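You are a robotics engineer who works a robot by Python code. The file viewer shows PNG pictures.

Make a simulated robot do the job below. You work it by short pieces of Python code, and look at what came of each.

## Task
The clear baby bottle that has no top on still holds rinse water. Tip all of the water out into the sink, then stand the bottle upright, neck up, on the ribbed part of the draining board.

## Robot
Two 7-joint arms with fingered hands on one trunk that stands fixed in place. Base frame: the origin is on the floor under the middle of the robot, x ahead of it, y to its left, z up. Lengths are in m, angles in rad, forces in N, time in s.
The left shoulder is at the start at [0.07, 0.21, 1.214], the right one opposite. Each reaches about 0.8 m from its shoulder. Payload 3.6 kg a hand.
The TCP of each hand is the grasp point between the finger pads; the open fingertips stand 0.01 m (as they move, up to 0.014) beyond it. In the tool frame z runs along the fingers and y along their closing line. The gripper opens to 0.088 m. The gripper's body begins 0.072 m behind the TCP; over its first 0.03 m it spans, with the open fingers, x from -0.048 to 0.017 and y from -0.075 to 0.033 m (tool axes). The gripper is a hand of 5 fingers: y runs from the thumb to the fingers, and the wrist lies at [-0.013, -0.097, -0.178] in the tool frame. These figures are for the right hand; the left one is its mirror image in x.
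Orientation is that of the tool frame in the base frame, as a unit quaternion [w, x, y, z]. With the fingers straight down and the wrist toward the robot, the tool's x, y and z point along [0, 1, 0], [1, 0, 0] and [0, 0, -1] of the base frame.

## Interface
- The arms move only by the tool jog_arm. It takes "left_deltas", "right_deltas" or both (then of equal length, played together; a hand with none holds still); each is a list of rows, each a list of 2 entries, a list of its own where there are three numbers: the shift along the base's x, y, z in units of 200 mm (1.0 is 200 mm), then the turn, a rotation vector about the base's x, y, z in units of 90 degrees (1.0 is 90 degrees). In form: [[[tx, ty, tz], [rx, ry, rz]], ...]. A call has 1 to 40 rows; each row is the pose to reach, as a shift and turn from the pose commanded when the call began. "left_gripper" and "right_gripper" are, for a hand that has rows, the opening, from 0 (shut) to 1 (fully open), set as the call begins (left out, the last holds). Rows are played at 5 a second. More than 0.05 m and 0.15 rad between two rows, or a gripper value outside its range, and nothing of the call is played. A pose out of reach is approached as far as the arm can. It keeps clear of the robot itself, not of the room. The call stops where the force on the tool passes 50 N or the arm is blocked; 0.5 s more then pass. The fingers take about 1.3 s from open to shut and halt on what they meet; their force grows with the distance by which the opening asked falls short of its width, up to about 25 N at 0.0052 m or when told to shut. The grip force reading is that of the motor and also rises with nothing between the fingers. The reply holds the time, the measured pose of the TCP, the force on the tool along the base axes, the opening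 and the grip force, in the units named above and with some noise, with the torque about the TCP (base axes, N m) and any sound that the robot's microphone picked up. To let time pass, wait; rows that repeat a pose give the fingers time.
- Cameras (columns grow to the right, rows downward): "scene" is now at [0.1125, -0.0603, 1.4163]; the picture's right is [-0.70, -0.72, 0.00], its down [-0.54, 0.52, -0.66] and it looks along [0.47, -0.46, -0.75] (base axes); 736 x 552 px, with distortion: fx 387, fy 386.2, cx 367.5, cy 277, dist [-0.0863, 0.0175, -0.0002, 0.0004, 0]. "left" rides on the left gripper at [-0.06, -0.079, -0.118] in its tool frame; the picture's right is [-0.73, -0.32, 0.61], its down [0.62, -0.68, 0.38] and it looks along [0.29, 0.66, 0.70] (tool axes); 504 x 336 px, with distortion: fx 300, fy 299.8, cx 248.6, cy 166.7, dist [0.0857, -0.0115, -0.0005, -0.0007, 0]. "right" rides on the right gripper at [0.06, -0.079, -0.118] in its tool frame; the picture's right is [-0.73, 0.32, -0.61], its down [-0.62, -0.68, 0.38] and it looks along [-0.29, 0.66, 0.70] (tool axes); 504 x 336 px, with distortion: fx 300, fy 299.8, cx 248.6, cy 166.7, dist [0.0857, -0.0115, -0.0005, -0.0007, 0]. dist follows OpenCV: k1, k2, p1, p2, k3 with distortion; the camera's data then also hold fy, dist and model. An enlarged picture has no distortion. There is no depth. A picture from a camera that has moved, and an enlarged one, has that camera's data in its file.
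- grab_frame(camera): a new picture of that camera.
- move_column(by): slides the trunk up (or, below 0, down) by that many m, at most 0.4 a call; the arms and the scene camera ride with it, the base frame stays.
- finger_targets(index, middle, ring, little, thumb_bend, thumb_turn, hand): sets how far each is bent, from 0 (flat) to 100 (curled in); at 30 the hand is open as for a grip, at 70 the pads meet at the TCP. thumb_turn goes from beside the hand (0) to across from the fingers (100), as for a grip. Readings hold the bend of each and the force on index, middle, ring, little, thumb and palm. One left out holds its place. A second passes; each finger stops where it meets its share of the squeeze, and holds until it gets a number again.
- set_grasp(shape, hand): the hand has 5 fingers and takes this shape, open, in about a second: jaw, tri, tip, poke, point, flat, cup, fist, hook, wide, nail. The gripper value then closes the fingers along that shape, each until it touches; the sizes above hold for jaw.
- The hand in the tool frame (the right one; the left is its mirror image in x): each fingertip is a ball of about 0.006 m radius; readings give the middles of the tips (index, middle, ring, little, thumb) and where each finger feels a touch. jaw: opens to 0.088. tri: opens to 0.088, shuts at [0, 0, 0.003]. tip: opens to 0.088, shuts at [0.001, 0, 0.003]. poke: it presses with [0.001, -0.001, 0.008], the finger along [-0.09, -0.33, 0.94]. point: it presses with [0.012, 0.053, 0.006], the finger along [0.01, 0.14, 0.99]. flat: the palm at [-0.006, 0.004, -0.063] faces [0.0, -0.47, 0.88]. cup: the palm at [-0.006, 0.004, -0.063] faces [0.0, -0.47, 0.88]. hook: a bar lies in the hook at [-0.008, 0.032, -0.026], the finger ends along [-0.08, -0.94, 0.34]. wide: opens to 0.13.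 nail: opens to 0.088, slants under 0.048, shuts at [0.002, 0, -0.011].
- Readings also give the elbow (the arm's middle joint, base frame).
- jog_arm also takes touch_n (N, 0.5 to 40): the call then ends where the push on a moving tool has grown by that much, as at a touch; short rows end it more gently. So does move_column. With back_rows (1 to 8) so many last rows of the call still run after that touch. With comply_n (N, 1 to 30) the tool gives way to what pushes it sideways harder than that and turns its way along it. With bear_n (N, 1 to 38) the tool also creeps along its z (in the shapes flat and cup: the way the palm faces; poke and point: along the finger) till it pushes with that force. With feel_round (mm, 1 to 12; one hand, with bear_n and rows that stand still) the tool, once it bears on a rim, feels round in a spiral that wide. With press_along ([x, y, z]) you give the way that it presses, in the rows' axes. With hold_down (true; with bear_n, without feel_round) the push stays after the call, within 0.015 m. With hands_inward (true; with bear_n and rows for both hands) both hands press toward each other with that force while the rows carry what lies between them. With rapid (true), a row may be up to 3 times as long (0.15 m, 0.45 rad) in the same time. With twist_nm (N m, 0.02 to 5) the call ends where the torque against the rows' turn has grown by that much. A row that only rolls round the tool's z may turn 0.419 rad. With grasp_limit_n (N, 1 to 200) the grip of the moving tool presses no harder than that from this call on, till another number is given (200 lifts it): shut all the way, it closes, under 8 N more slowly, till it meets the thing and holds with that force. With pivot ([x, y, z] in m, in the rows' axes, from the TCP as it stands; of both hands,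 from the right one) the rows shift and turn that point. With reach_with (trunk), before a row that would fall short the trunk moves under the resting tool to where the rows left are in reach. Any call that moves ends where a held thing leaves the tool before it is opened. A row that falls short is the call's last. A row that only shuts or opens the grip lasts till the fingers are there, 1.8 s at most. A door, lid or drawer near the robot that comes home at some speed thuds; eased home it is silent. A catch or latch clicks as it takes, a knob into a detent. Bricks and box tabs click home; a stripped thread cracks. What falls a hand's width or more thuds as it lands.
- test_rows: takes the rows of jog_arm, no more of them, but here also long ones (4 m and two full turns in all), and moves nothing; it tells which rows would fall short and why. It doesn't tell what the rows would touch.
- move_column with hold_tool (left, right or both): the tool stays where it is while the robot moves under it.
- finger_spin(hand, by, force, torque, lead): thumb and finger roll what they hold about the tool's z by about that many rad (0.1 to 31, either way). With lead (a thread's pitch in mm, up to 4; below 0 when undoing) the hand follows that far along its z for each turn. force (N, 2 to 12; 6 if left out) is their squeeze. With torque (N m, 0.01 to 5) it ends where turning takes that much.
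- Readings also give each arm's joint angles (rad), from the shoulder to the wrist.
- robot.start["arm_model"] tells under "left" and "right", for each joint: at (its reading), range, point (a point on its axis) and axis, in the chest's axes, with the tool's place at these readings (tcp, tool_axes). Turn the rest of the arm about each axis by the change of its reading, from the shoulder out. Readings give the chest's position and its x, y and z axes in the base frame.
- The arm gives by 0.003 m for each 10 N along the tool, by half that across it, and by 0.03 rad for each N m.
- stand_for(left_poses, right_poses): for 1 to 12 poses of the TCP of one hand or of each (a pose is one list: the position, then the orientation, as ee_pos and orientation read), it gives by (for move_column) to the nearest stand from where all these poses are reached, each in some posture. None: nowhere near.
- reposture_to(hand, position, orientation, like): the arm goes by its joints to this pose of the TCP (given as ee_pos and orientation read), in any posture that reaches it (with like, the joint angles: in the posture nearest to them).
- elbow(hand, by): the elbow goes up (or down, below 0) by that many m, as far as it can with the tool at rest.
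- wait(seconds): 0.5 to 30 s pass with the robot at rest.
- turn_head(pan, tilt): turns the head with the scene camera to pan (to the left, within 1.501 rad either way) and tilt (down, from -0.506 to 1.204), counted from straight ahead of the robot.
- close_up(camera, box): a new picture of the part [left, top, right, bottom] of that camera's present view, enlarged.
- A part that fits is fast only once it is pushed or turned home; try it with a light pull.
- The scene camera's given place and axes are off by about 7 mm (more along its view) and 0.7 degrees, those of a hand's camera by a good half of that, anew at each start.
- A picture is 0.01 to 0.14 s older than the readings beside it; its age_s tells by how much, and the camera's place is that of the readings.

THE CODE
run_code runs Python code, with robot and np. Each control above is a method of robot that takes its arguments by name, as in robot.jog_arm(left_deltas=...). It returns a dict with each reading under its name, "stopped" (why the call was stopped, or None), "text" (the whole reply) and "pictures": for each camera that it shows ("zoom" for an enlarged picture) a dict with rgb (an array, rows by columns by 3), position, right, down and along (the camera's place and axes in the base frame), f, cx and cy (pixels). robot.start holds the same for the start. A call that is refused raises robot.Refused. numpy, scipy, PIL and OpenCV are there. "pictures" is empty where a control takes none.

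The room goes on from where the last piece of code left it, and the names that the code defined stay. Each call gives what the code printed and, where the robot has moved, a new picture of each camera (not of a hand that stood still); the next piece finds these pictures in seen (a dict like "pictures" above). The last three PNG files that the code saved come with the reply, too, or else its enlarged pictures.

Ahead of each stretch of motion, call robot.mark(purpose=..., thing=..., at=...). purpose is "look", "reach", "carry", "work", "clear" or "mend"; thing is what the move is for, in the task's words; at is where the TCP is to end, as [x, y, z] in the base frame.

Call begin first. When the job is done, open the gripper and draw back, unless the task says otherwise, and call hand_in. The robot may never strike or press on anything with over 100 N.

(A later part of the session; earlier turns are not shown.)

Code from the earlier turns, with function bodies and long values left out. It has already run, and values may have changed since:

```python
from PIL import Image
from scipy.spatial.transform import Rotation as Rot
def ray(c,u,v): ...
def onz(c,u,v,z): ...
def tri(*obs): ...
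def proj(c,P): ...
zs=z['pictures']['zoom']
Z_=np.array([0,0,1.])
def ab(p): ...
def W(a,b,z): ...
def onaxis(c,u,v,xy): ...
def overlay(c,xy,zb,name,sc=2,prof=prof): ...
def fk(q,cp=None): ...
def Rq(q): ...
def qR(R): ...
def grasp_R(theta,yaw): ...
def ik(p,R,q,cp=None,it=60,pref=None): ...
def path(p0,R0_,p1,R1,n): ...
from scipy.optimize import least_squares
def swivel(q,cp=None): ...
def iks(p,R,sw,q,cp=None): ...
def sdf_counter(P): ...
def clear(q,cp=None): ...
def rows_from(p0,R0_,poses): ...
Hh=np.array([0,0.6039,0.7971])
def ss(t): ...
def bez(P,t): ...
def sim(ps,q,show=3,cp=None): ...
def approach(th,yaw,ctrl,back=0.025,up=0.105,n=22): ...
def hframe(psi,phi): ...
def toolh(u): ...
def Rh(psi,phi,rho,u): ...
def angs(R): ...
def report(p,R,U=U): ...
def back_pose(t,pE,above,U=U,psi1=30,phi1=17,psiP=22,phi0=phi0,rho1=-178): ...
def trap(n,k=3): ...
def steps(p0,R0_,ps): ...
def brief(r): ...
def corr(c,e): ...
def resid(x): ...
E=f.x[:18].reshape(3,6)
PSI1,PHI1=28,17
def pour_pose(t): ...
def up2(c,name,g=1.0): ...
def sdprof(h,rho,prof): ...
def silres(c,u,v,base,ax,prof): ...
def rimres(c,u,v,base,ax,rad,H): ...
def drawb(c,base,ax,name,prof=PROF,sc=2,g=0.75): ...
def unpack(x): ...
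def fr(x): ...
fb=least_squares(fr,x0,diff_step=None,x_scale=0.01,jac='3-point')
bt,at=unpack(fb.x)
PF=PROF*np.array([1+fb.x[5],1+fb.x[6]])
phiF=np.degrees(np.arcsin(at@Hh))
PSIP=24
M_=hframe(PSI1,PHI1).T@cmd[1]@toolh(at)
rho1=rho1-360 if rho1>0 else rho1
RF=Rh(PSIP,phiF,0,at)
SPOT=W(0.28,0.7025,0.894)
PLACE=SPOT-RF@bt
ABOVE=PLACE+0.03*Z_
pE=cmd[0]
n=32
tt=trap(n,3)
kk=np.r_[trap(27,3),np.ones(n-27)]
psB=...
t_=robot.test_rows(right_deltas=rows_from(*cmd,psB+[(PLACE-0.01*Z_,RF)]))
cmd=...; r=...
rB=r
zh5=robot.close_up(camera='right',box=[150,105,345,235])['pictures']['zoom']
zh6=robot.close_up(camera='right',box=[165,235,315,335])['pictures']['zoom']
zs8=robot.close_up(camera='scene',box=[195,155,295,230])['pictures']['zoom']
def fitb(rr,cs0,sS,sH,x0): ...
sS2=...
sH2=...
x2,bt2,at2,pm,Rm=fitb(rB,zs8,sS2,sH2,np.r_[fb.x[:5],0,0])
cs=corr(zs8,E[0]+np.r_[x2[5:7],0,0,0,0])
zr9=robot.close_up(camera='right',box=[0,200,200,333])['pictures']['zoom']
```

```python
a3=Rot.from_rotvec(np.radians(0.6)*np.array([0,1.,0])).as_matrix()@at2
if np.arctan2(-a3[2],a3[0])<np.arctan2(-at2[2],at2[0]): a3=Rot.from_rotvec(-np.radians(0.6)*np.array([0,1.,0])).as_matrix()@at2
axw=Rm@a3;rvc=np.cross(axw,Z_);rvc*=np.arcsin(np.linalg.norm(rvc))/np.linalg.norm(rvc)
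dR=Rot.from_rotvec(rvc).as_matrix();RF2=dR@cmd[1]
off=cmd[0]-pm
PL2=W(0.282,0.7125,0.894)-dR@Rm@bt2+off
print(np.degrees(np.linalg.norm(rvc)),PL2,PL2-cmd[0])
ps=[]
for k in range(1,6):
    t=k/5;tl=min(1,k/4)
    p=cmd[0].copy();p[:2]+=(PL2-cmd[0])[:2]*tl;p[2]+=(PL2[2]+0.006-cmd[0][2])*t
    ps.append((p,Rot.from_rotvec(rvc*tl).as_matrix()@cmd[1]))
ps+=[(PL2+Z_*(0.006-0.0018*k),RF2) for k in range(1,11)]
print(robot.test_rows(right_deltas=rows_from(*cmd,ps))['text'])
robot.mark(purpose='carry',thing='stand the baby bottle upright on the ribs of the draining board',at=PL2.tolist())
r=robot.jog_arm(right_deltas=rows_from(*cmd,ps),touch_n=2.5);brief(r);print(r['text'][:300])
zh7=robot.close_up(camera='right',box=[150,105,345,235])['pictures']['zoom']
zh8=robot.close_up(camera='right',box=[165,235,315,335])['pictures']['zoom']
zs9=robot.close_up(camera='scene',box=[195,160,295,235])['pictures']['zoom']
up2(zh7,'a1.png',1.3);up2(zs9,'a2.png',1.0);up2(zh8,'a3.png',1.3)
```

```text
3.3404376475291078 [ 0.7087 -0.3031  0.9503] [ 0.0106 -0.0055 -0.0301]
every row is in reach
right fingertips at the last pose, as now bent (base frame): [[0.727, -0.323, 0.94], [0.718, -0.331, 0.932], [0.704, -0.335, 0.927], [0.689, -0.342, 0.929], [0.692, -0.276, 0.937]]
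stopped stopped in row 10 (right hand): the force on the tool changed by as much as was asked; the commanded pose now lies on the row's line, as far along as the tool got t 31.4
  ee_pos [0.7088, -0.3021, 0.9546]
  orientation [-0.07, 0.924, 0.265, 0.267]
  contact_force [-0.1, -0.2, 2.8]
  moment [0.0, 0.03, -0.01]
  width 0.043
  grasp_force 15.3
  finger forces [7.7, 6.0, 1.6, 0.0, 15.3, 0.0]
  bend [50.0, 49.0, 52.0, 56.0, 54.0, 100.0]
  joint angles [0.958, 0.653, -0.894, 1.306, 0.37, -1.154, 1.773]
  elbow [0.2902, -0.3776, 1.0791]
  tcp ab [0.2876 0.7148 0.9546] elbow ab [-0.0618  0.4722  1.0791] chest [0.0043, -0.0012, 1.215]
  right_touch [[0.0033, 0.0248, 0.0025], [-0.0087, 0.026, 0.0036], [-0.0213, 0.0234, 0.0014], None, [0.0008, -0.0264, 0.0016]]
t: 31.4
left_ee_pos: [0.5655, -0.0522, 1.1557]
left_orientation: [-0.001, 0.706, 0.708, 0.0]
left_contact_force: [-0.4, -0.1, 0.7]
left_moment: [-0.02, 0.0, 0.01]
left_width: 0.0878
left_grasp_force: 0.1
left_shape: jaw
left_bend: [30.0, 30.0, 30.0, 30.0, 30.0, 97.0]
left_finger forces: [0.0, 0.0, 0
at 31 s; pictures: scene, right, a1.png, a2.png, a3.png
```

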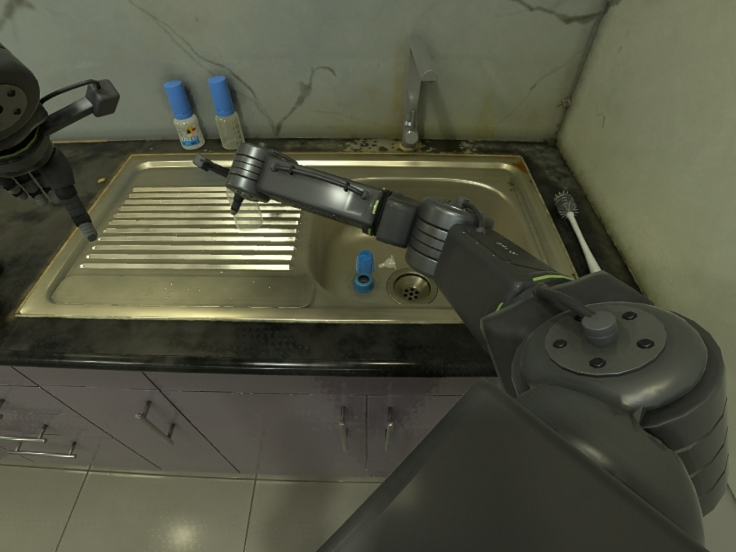

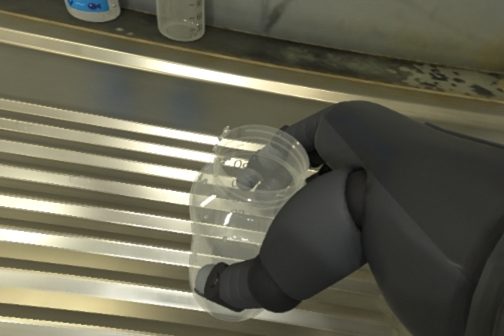

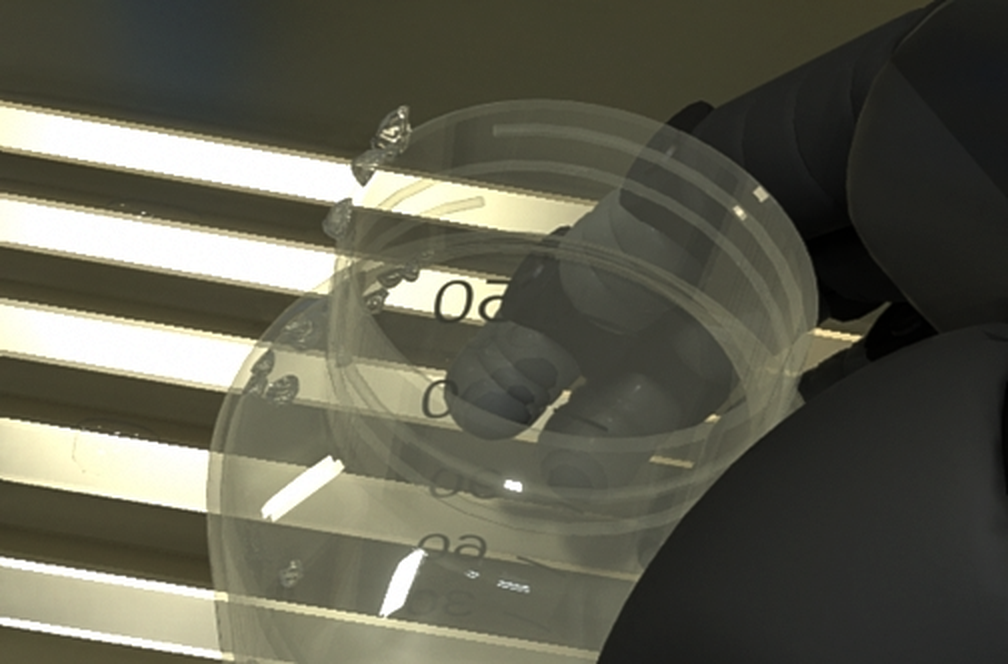

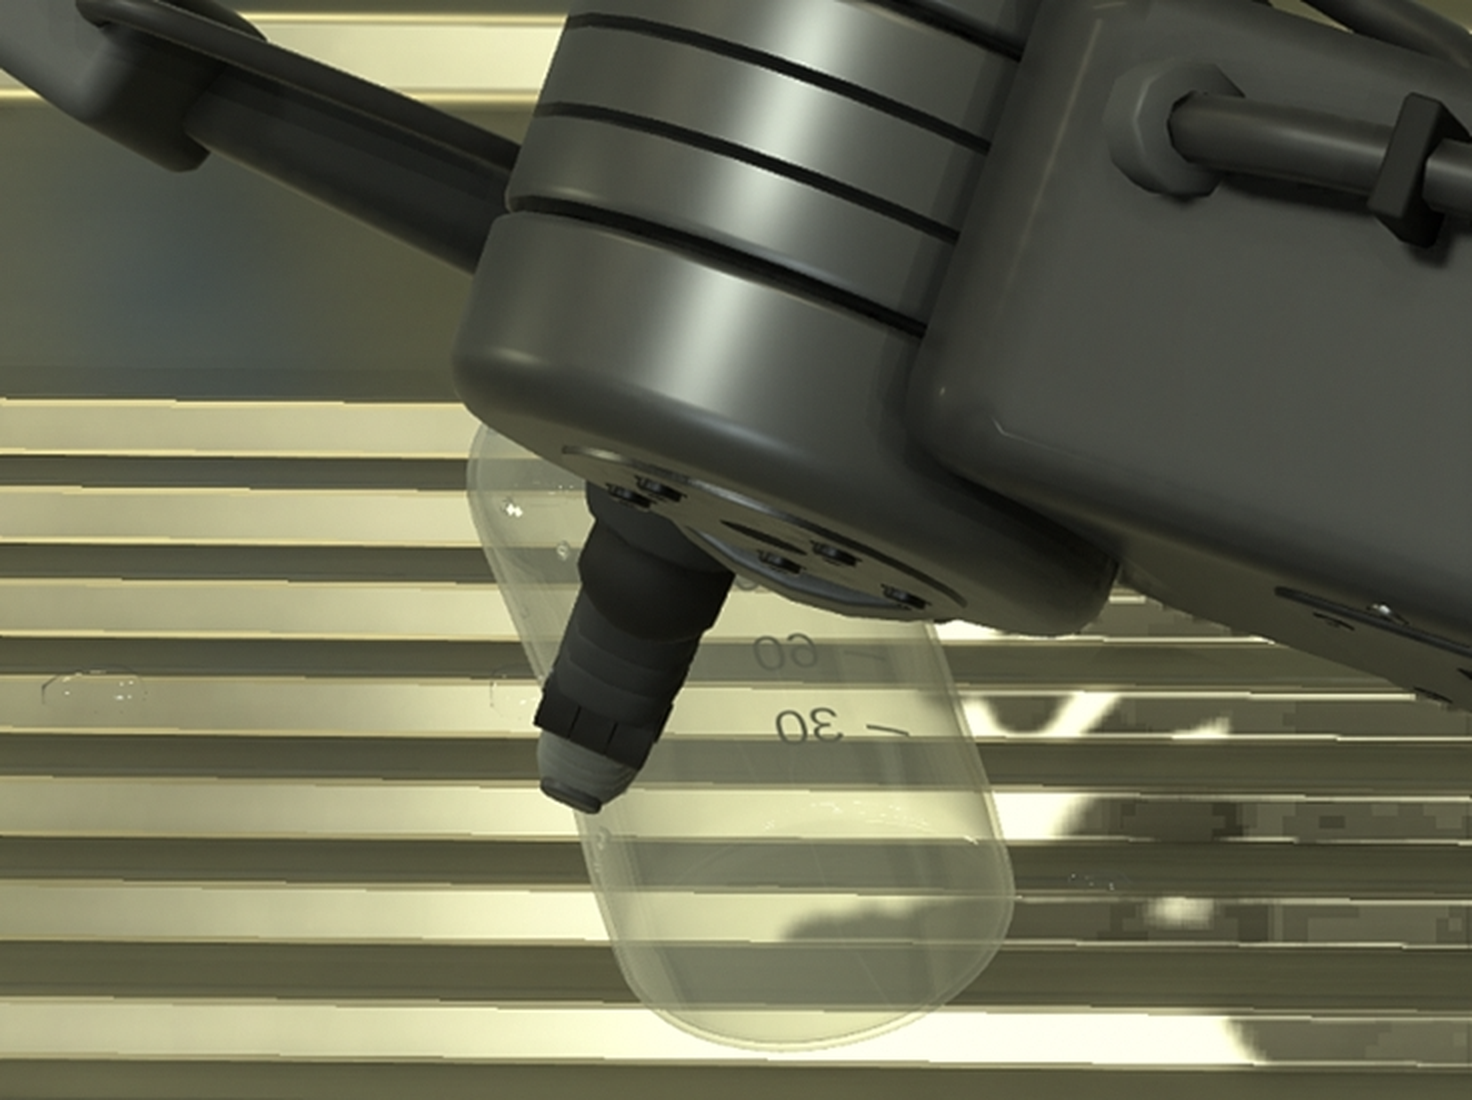

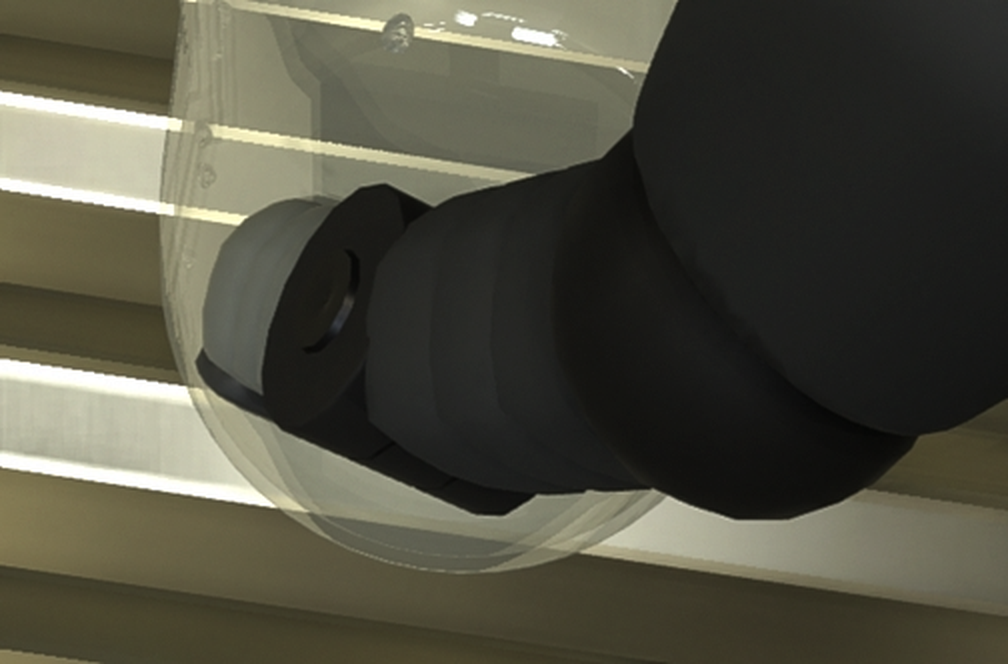

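```python
pm=np.array(r['right_ee_pos']);Rm=Rq(r['right_orientation'])
print('lean',np.degrees(np.arccos((Rm@a3)[2])),'base',ab(pm+Rm@bt2))
d=-0.16*Rm[:,2]
rows=[[(d*t/0.2).tolist(),[0,0,0]] for t in trap(9,3)]
t_=robot.test_rows(right_deltas=rows);print(t_['text'])
robot.mark(purpose='clear',thing='the baby bottle on the draining board',at=(pm+d).tolist())
r=robot.jog_arm(right_deltas=[[[0,0,0],[0,0,0]]],right_gripper=1.0);brief(r)
if r['stopped'] is None and r['right_width']>0.08 and max(r['right_finger forces'])<0.5 and t_['text'].startswith('every row'):
    r=robot.jog_arm(right_deltas=rows);brief(r)
```

```text
lean 0.12320916988923573 base [0.2821 0.7138 0.8972]
every row is in reach
right fingertips at the last pose, as now bent (base frame): [[0.654, -0.366, 1.089], [0.645, -0.374, 1.082], [0.631, -0.378, 1.077], [0.616, -0.385, 1.079], [0.62, -0.319, 1.088]]
stopped None t 36.6
  ee_pos [0.7085, -0.302, 0.9543]
  orientation [-0.07, 0.924, 0.265, 0.267]
  contact_force [-0.3, -0.7, -0.2]
  moment [-0.01, -0.04, 0.0]
  width 0.0817
  grasp_force 0.0
  finger forces [0.0, 0.0, 0.0, 0.1, 0.0, 0.1]
  bend [31.0, 30.0, 30.0, 34.0, 34.0, 97.0]
  joint angles [0.956, 0.653, -0.894, 1.309, 0.37, -1.155, 1.775]
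  elbow [0.2921, -0.3789, 1.0814]
  tcp ab [0.2874 0.7145 0.9543] elbow ab [-0.0614  0.4745  1.0814] chest [0.0045, -0.0013, 1.215]
stopped None t 38.9
  ee_pos [0.6343, -0.3452, 1.0885]
  orientation [-0.07, 0.924, 0.263, 0.267]
  contact_force [-0.1, 0.5, -0.3]
  moment [0.04, 0.0, -0.03]
  width 0.0817
  grasp_force 0.0
  finger forces [0.0, 0.1, 0.0, 0.1, 0.1, 0.0]
  bend [31.0, 30.0, 30.0, 34.0, 34.0, 97.0]
  joint angles [1.225, 1.03, -1.045, 1.728, 0.712, -1.37, 1.824]
  elbow [0.2441, -0.4603, 1.1697]
  tcp ab [0.2044 0.6926 1.0885] elbow ab [-0.1529  0.4981  1.1697] chest [0.004, -0.0017, 1.2148]
at 39 s; pictures: scene, right
```

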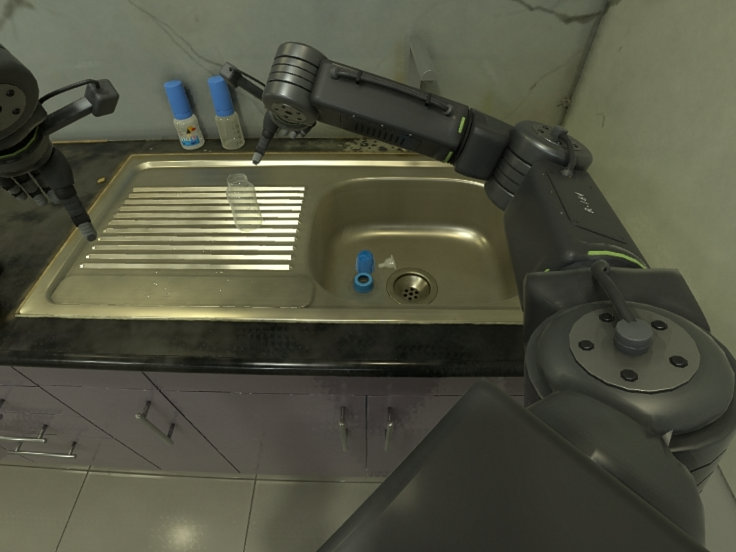

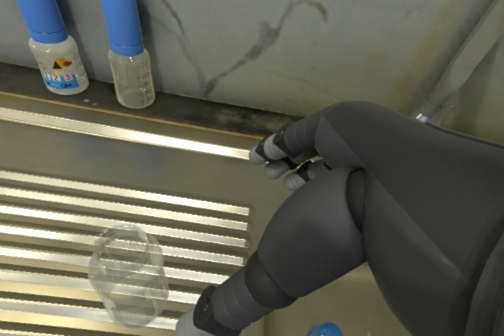

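```python
zf=robot.close_up(camera='scene',box=[190,160,300,242])['pictures']['zoom']
drawb(corr(zf,E[0]+np.r_[x2[5:7],0,0,0,0]),W(0.282,0.7135,0.897),Z_,'f1.png',PF,g=1)
zf2=robot.close_up(camera='right',box=[45,212,225,332])['pictures']['zoom'];up2(zf2,'f2.png',1.2)
zf3=robot.close_up(camera='scene',box=[340,200,480,305])['pictures']['zoom']
Image.fromarray(np.hstack([zs['rgb'],zf3['rgb']])).save('f3.png')
```

```text
at 42 s; pictures: f1.png, f2.png, f3.png
```

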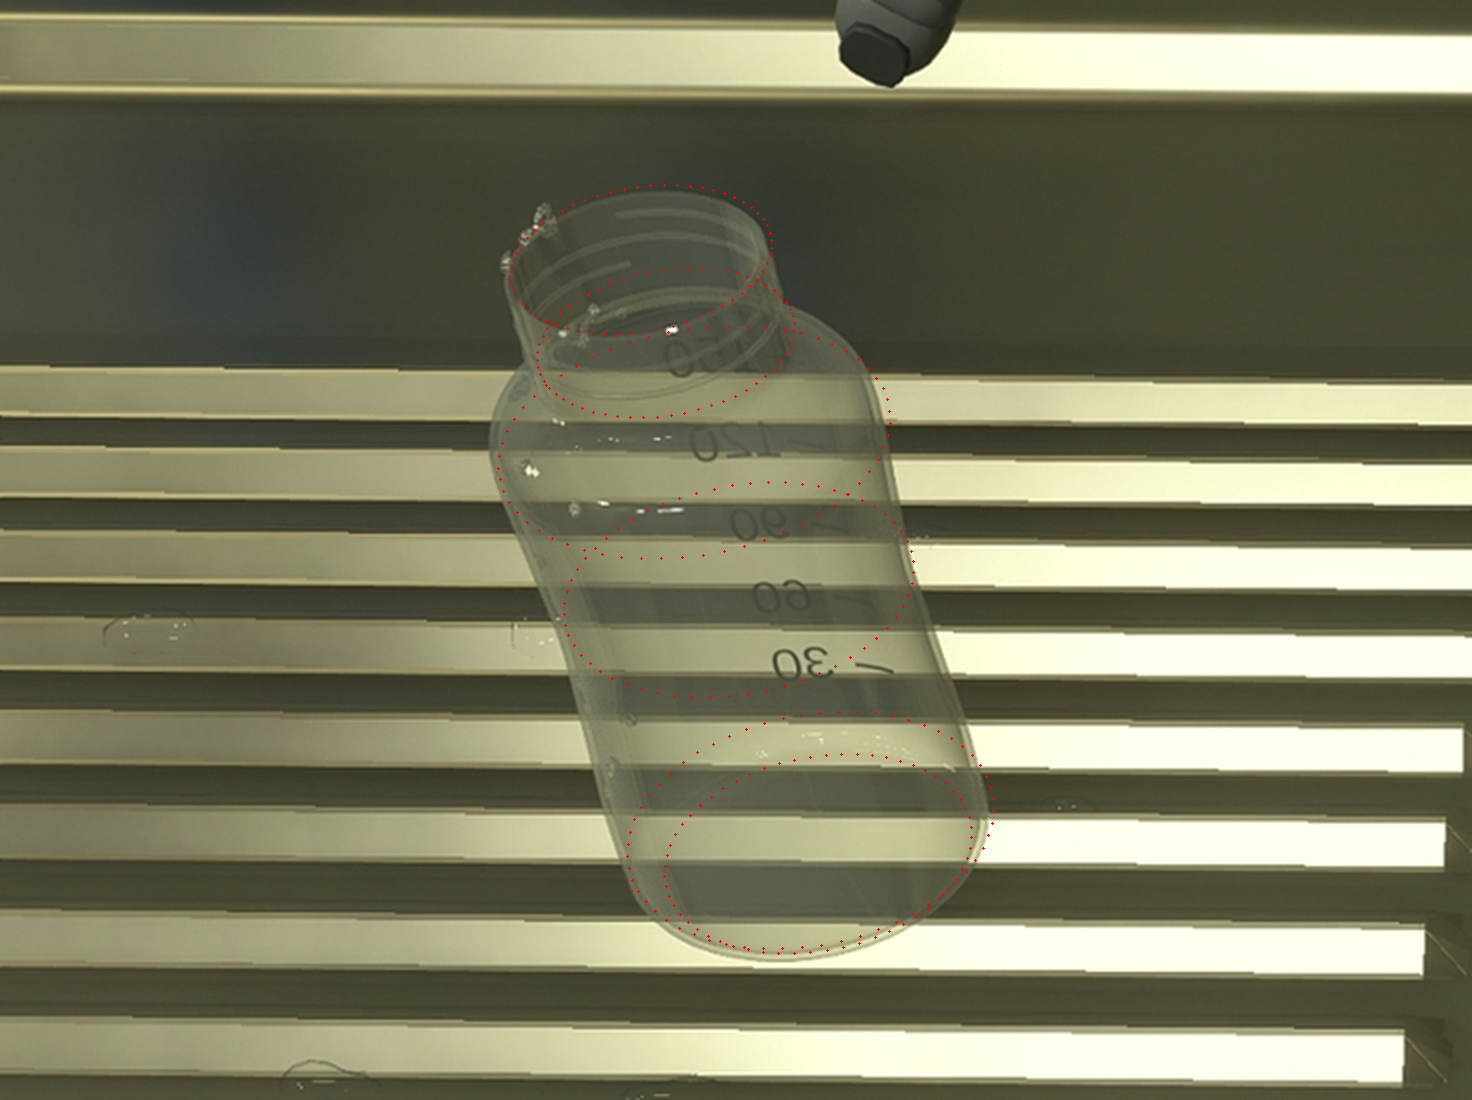

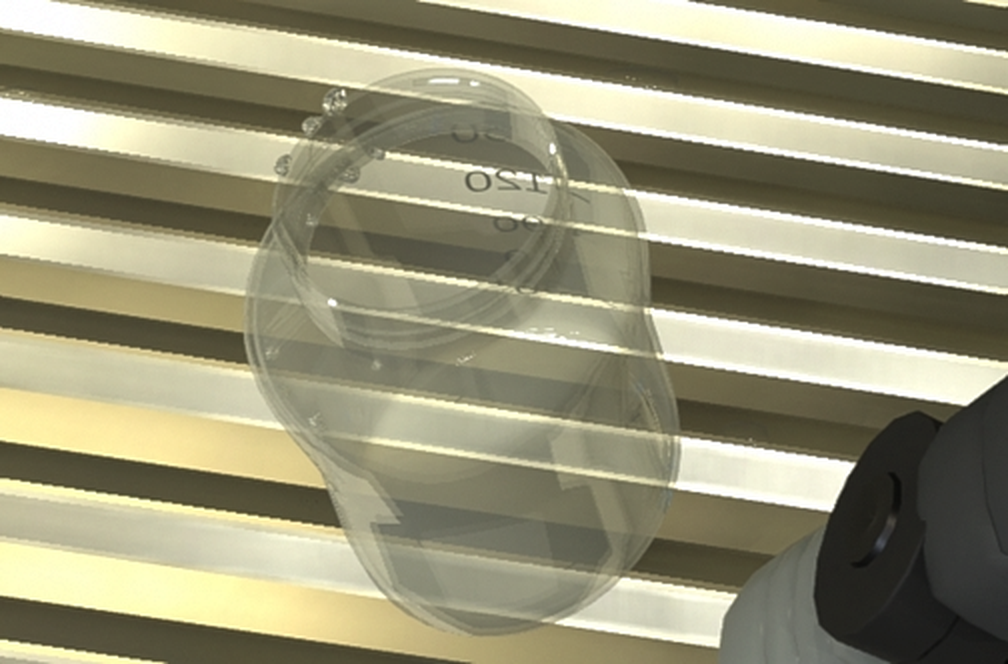

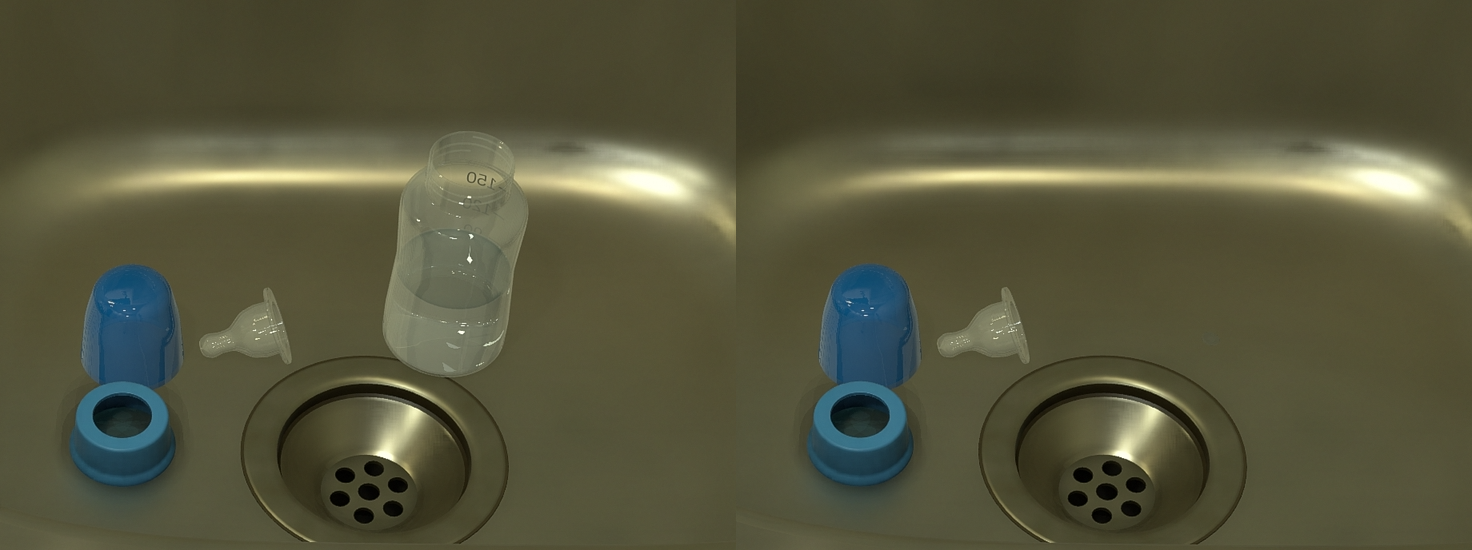

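```python
r=robot.wait(seconds=3)
zf4=robot.close_up(camera='right',box=[45,212,225,332])['pictures']['zoom']
zf5=robot.close_up(camera='scene',box=[190,160,300,242])['pictures']['zoom']
Image.fromarray(np.hstack([zf2['rgb'],zf4['rgb']])).save('g1.png')
Image.fromarray(np.clip(np.abs(zf['rgb'].astype(int)-zf5['rgb'])*4,0,255).astype(np.uint8)).save('g2.png')
print(r['t'])
```

```text
47.2
at 48 s; pictures: scene, g1.png, g2.png
```

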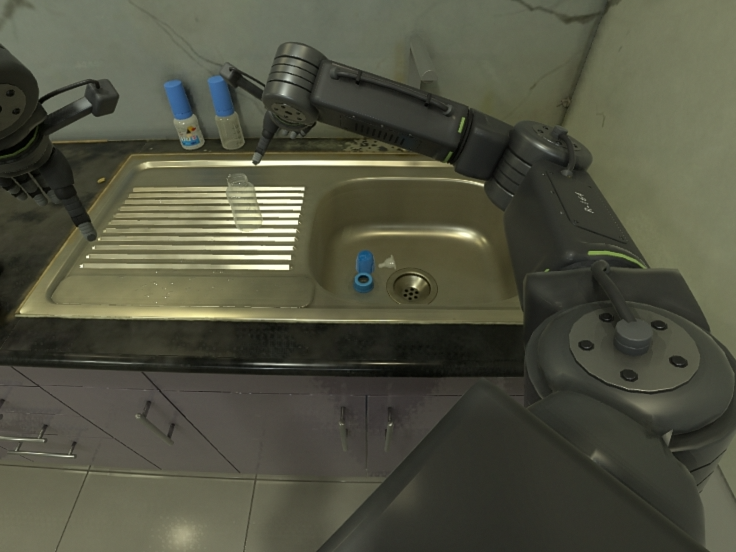

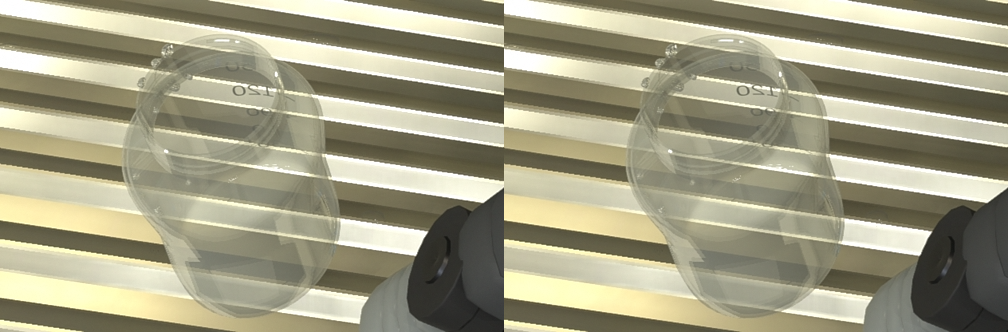

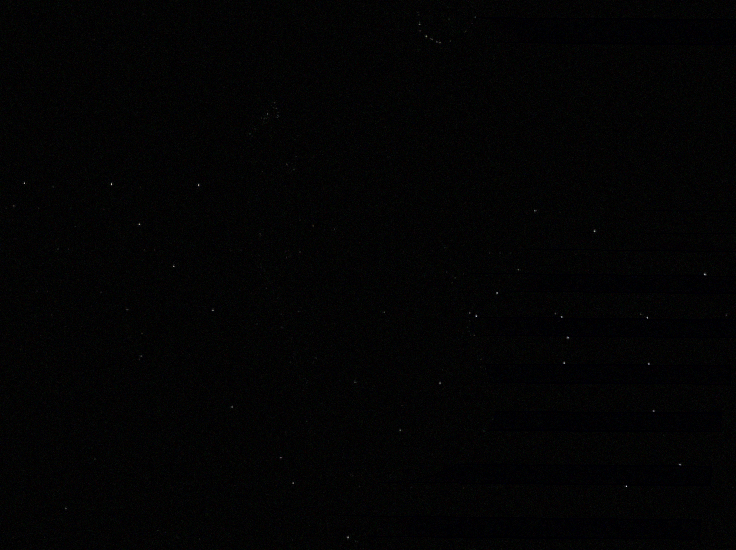

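Request:
hand_in()

```text
Handed in.
```

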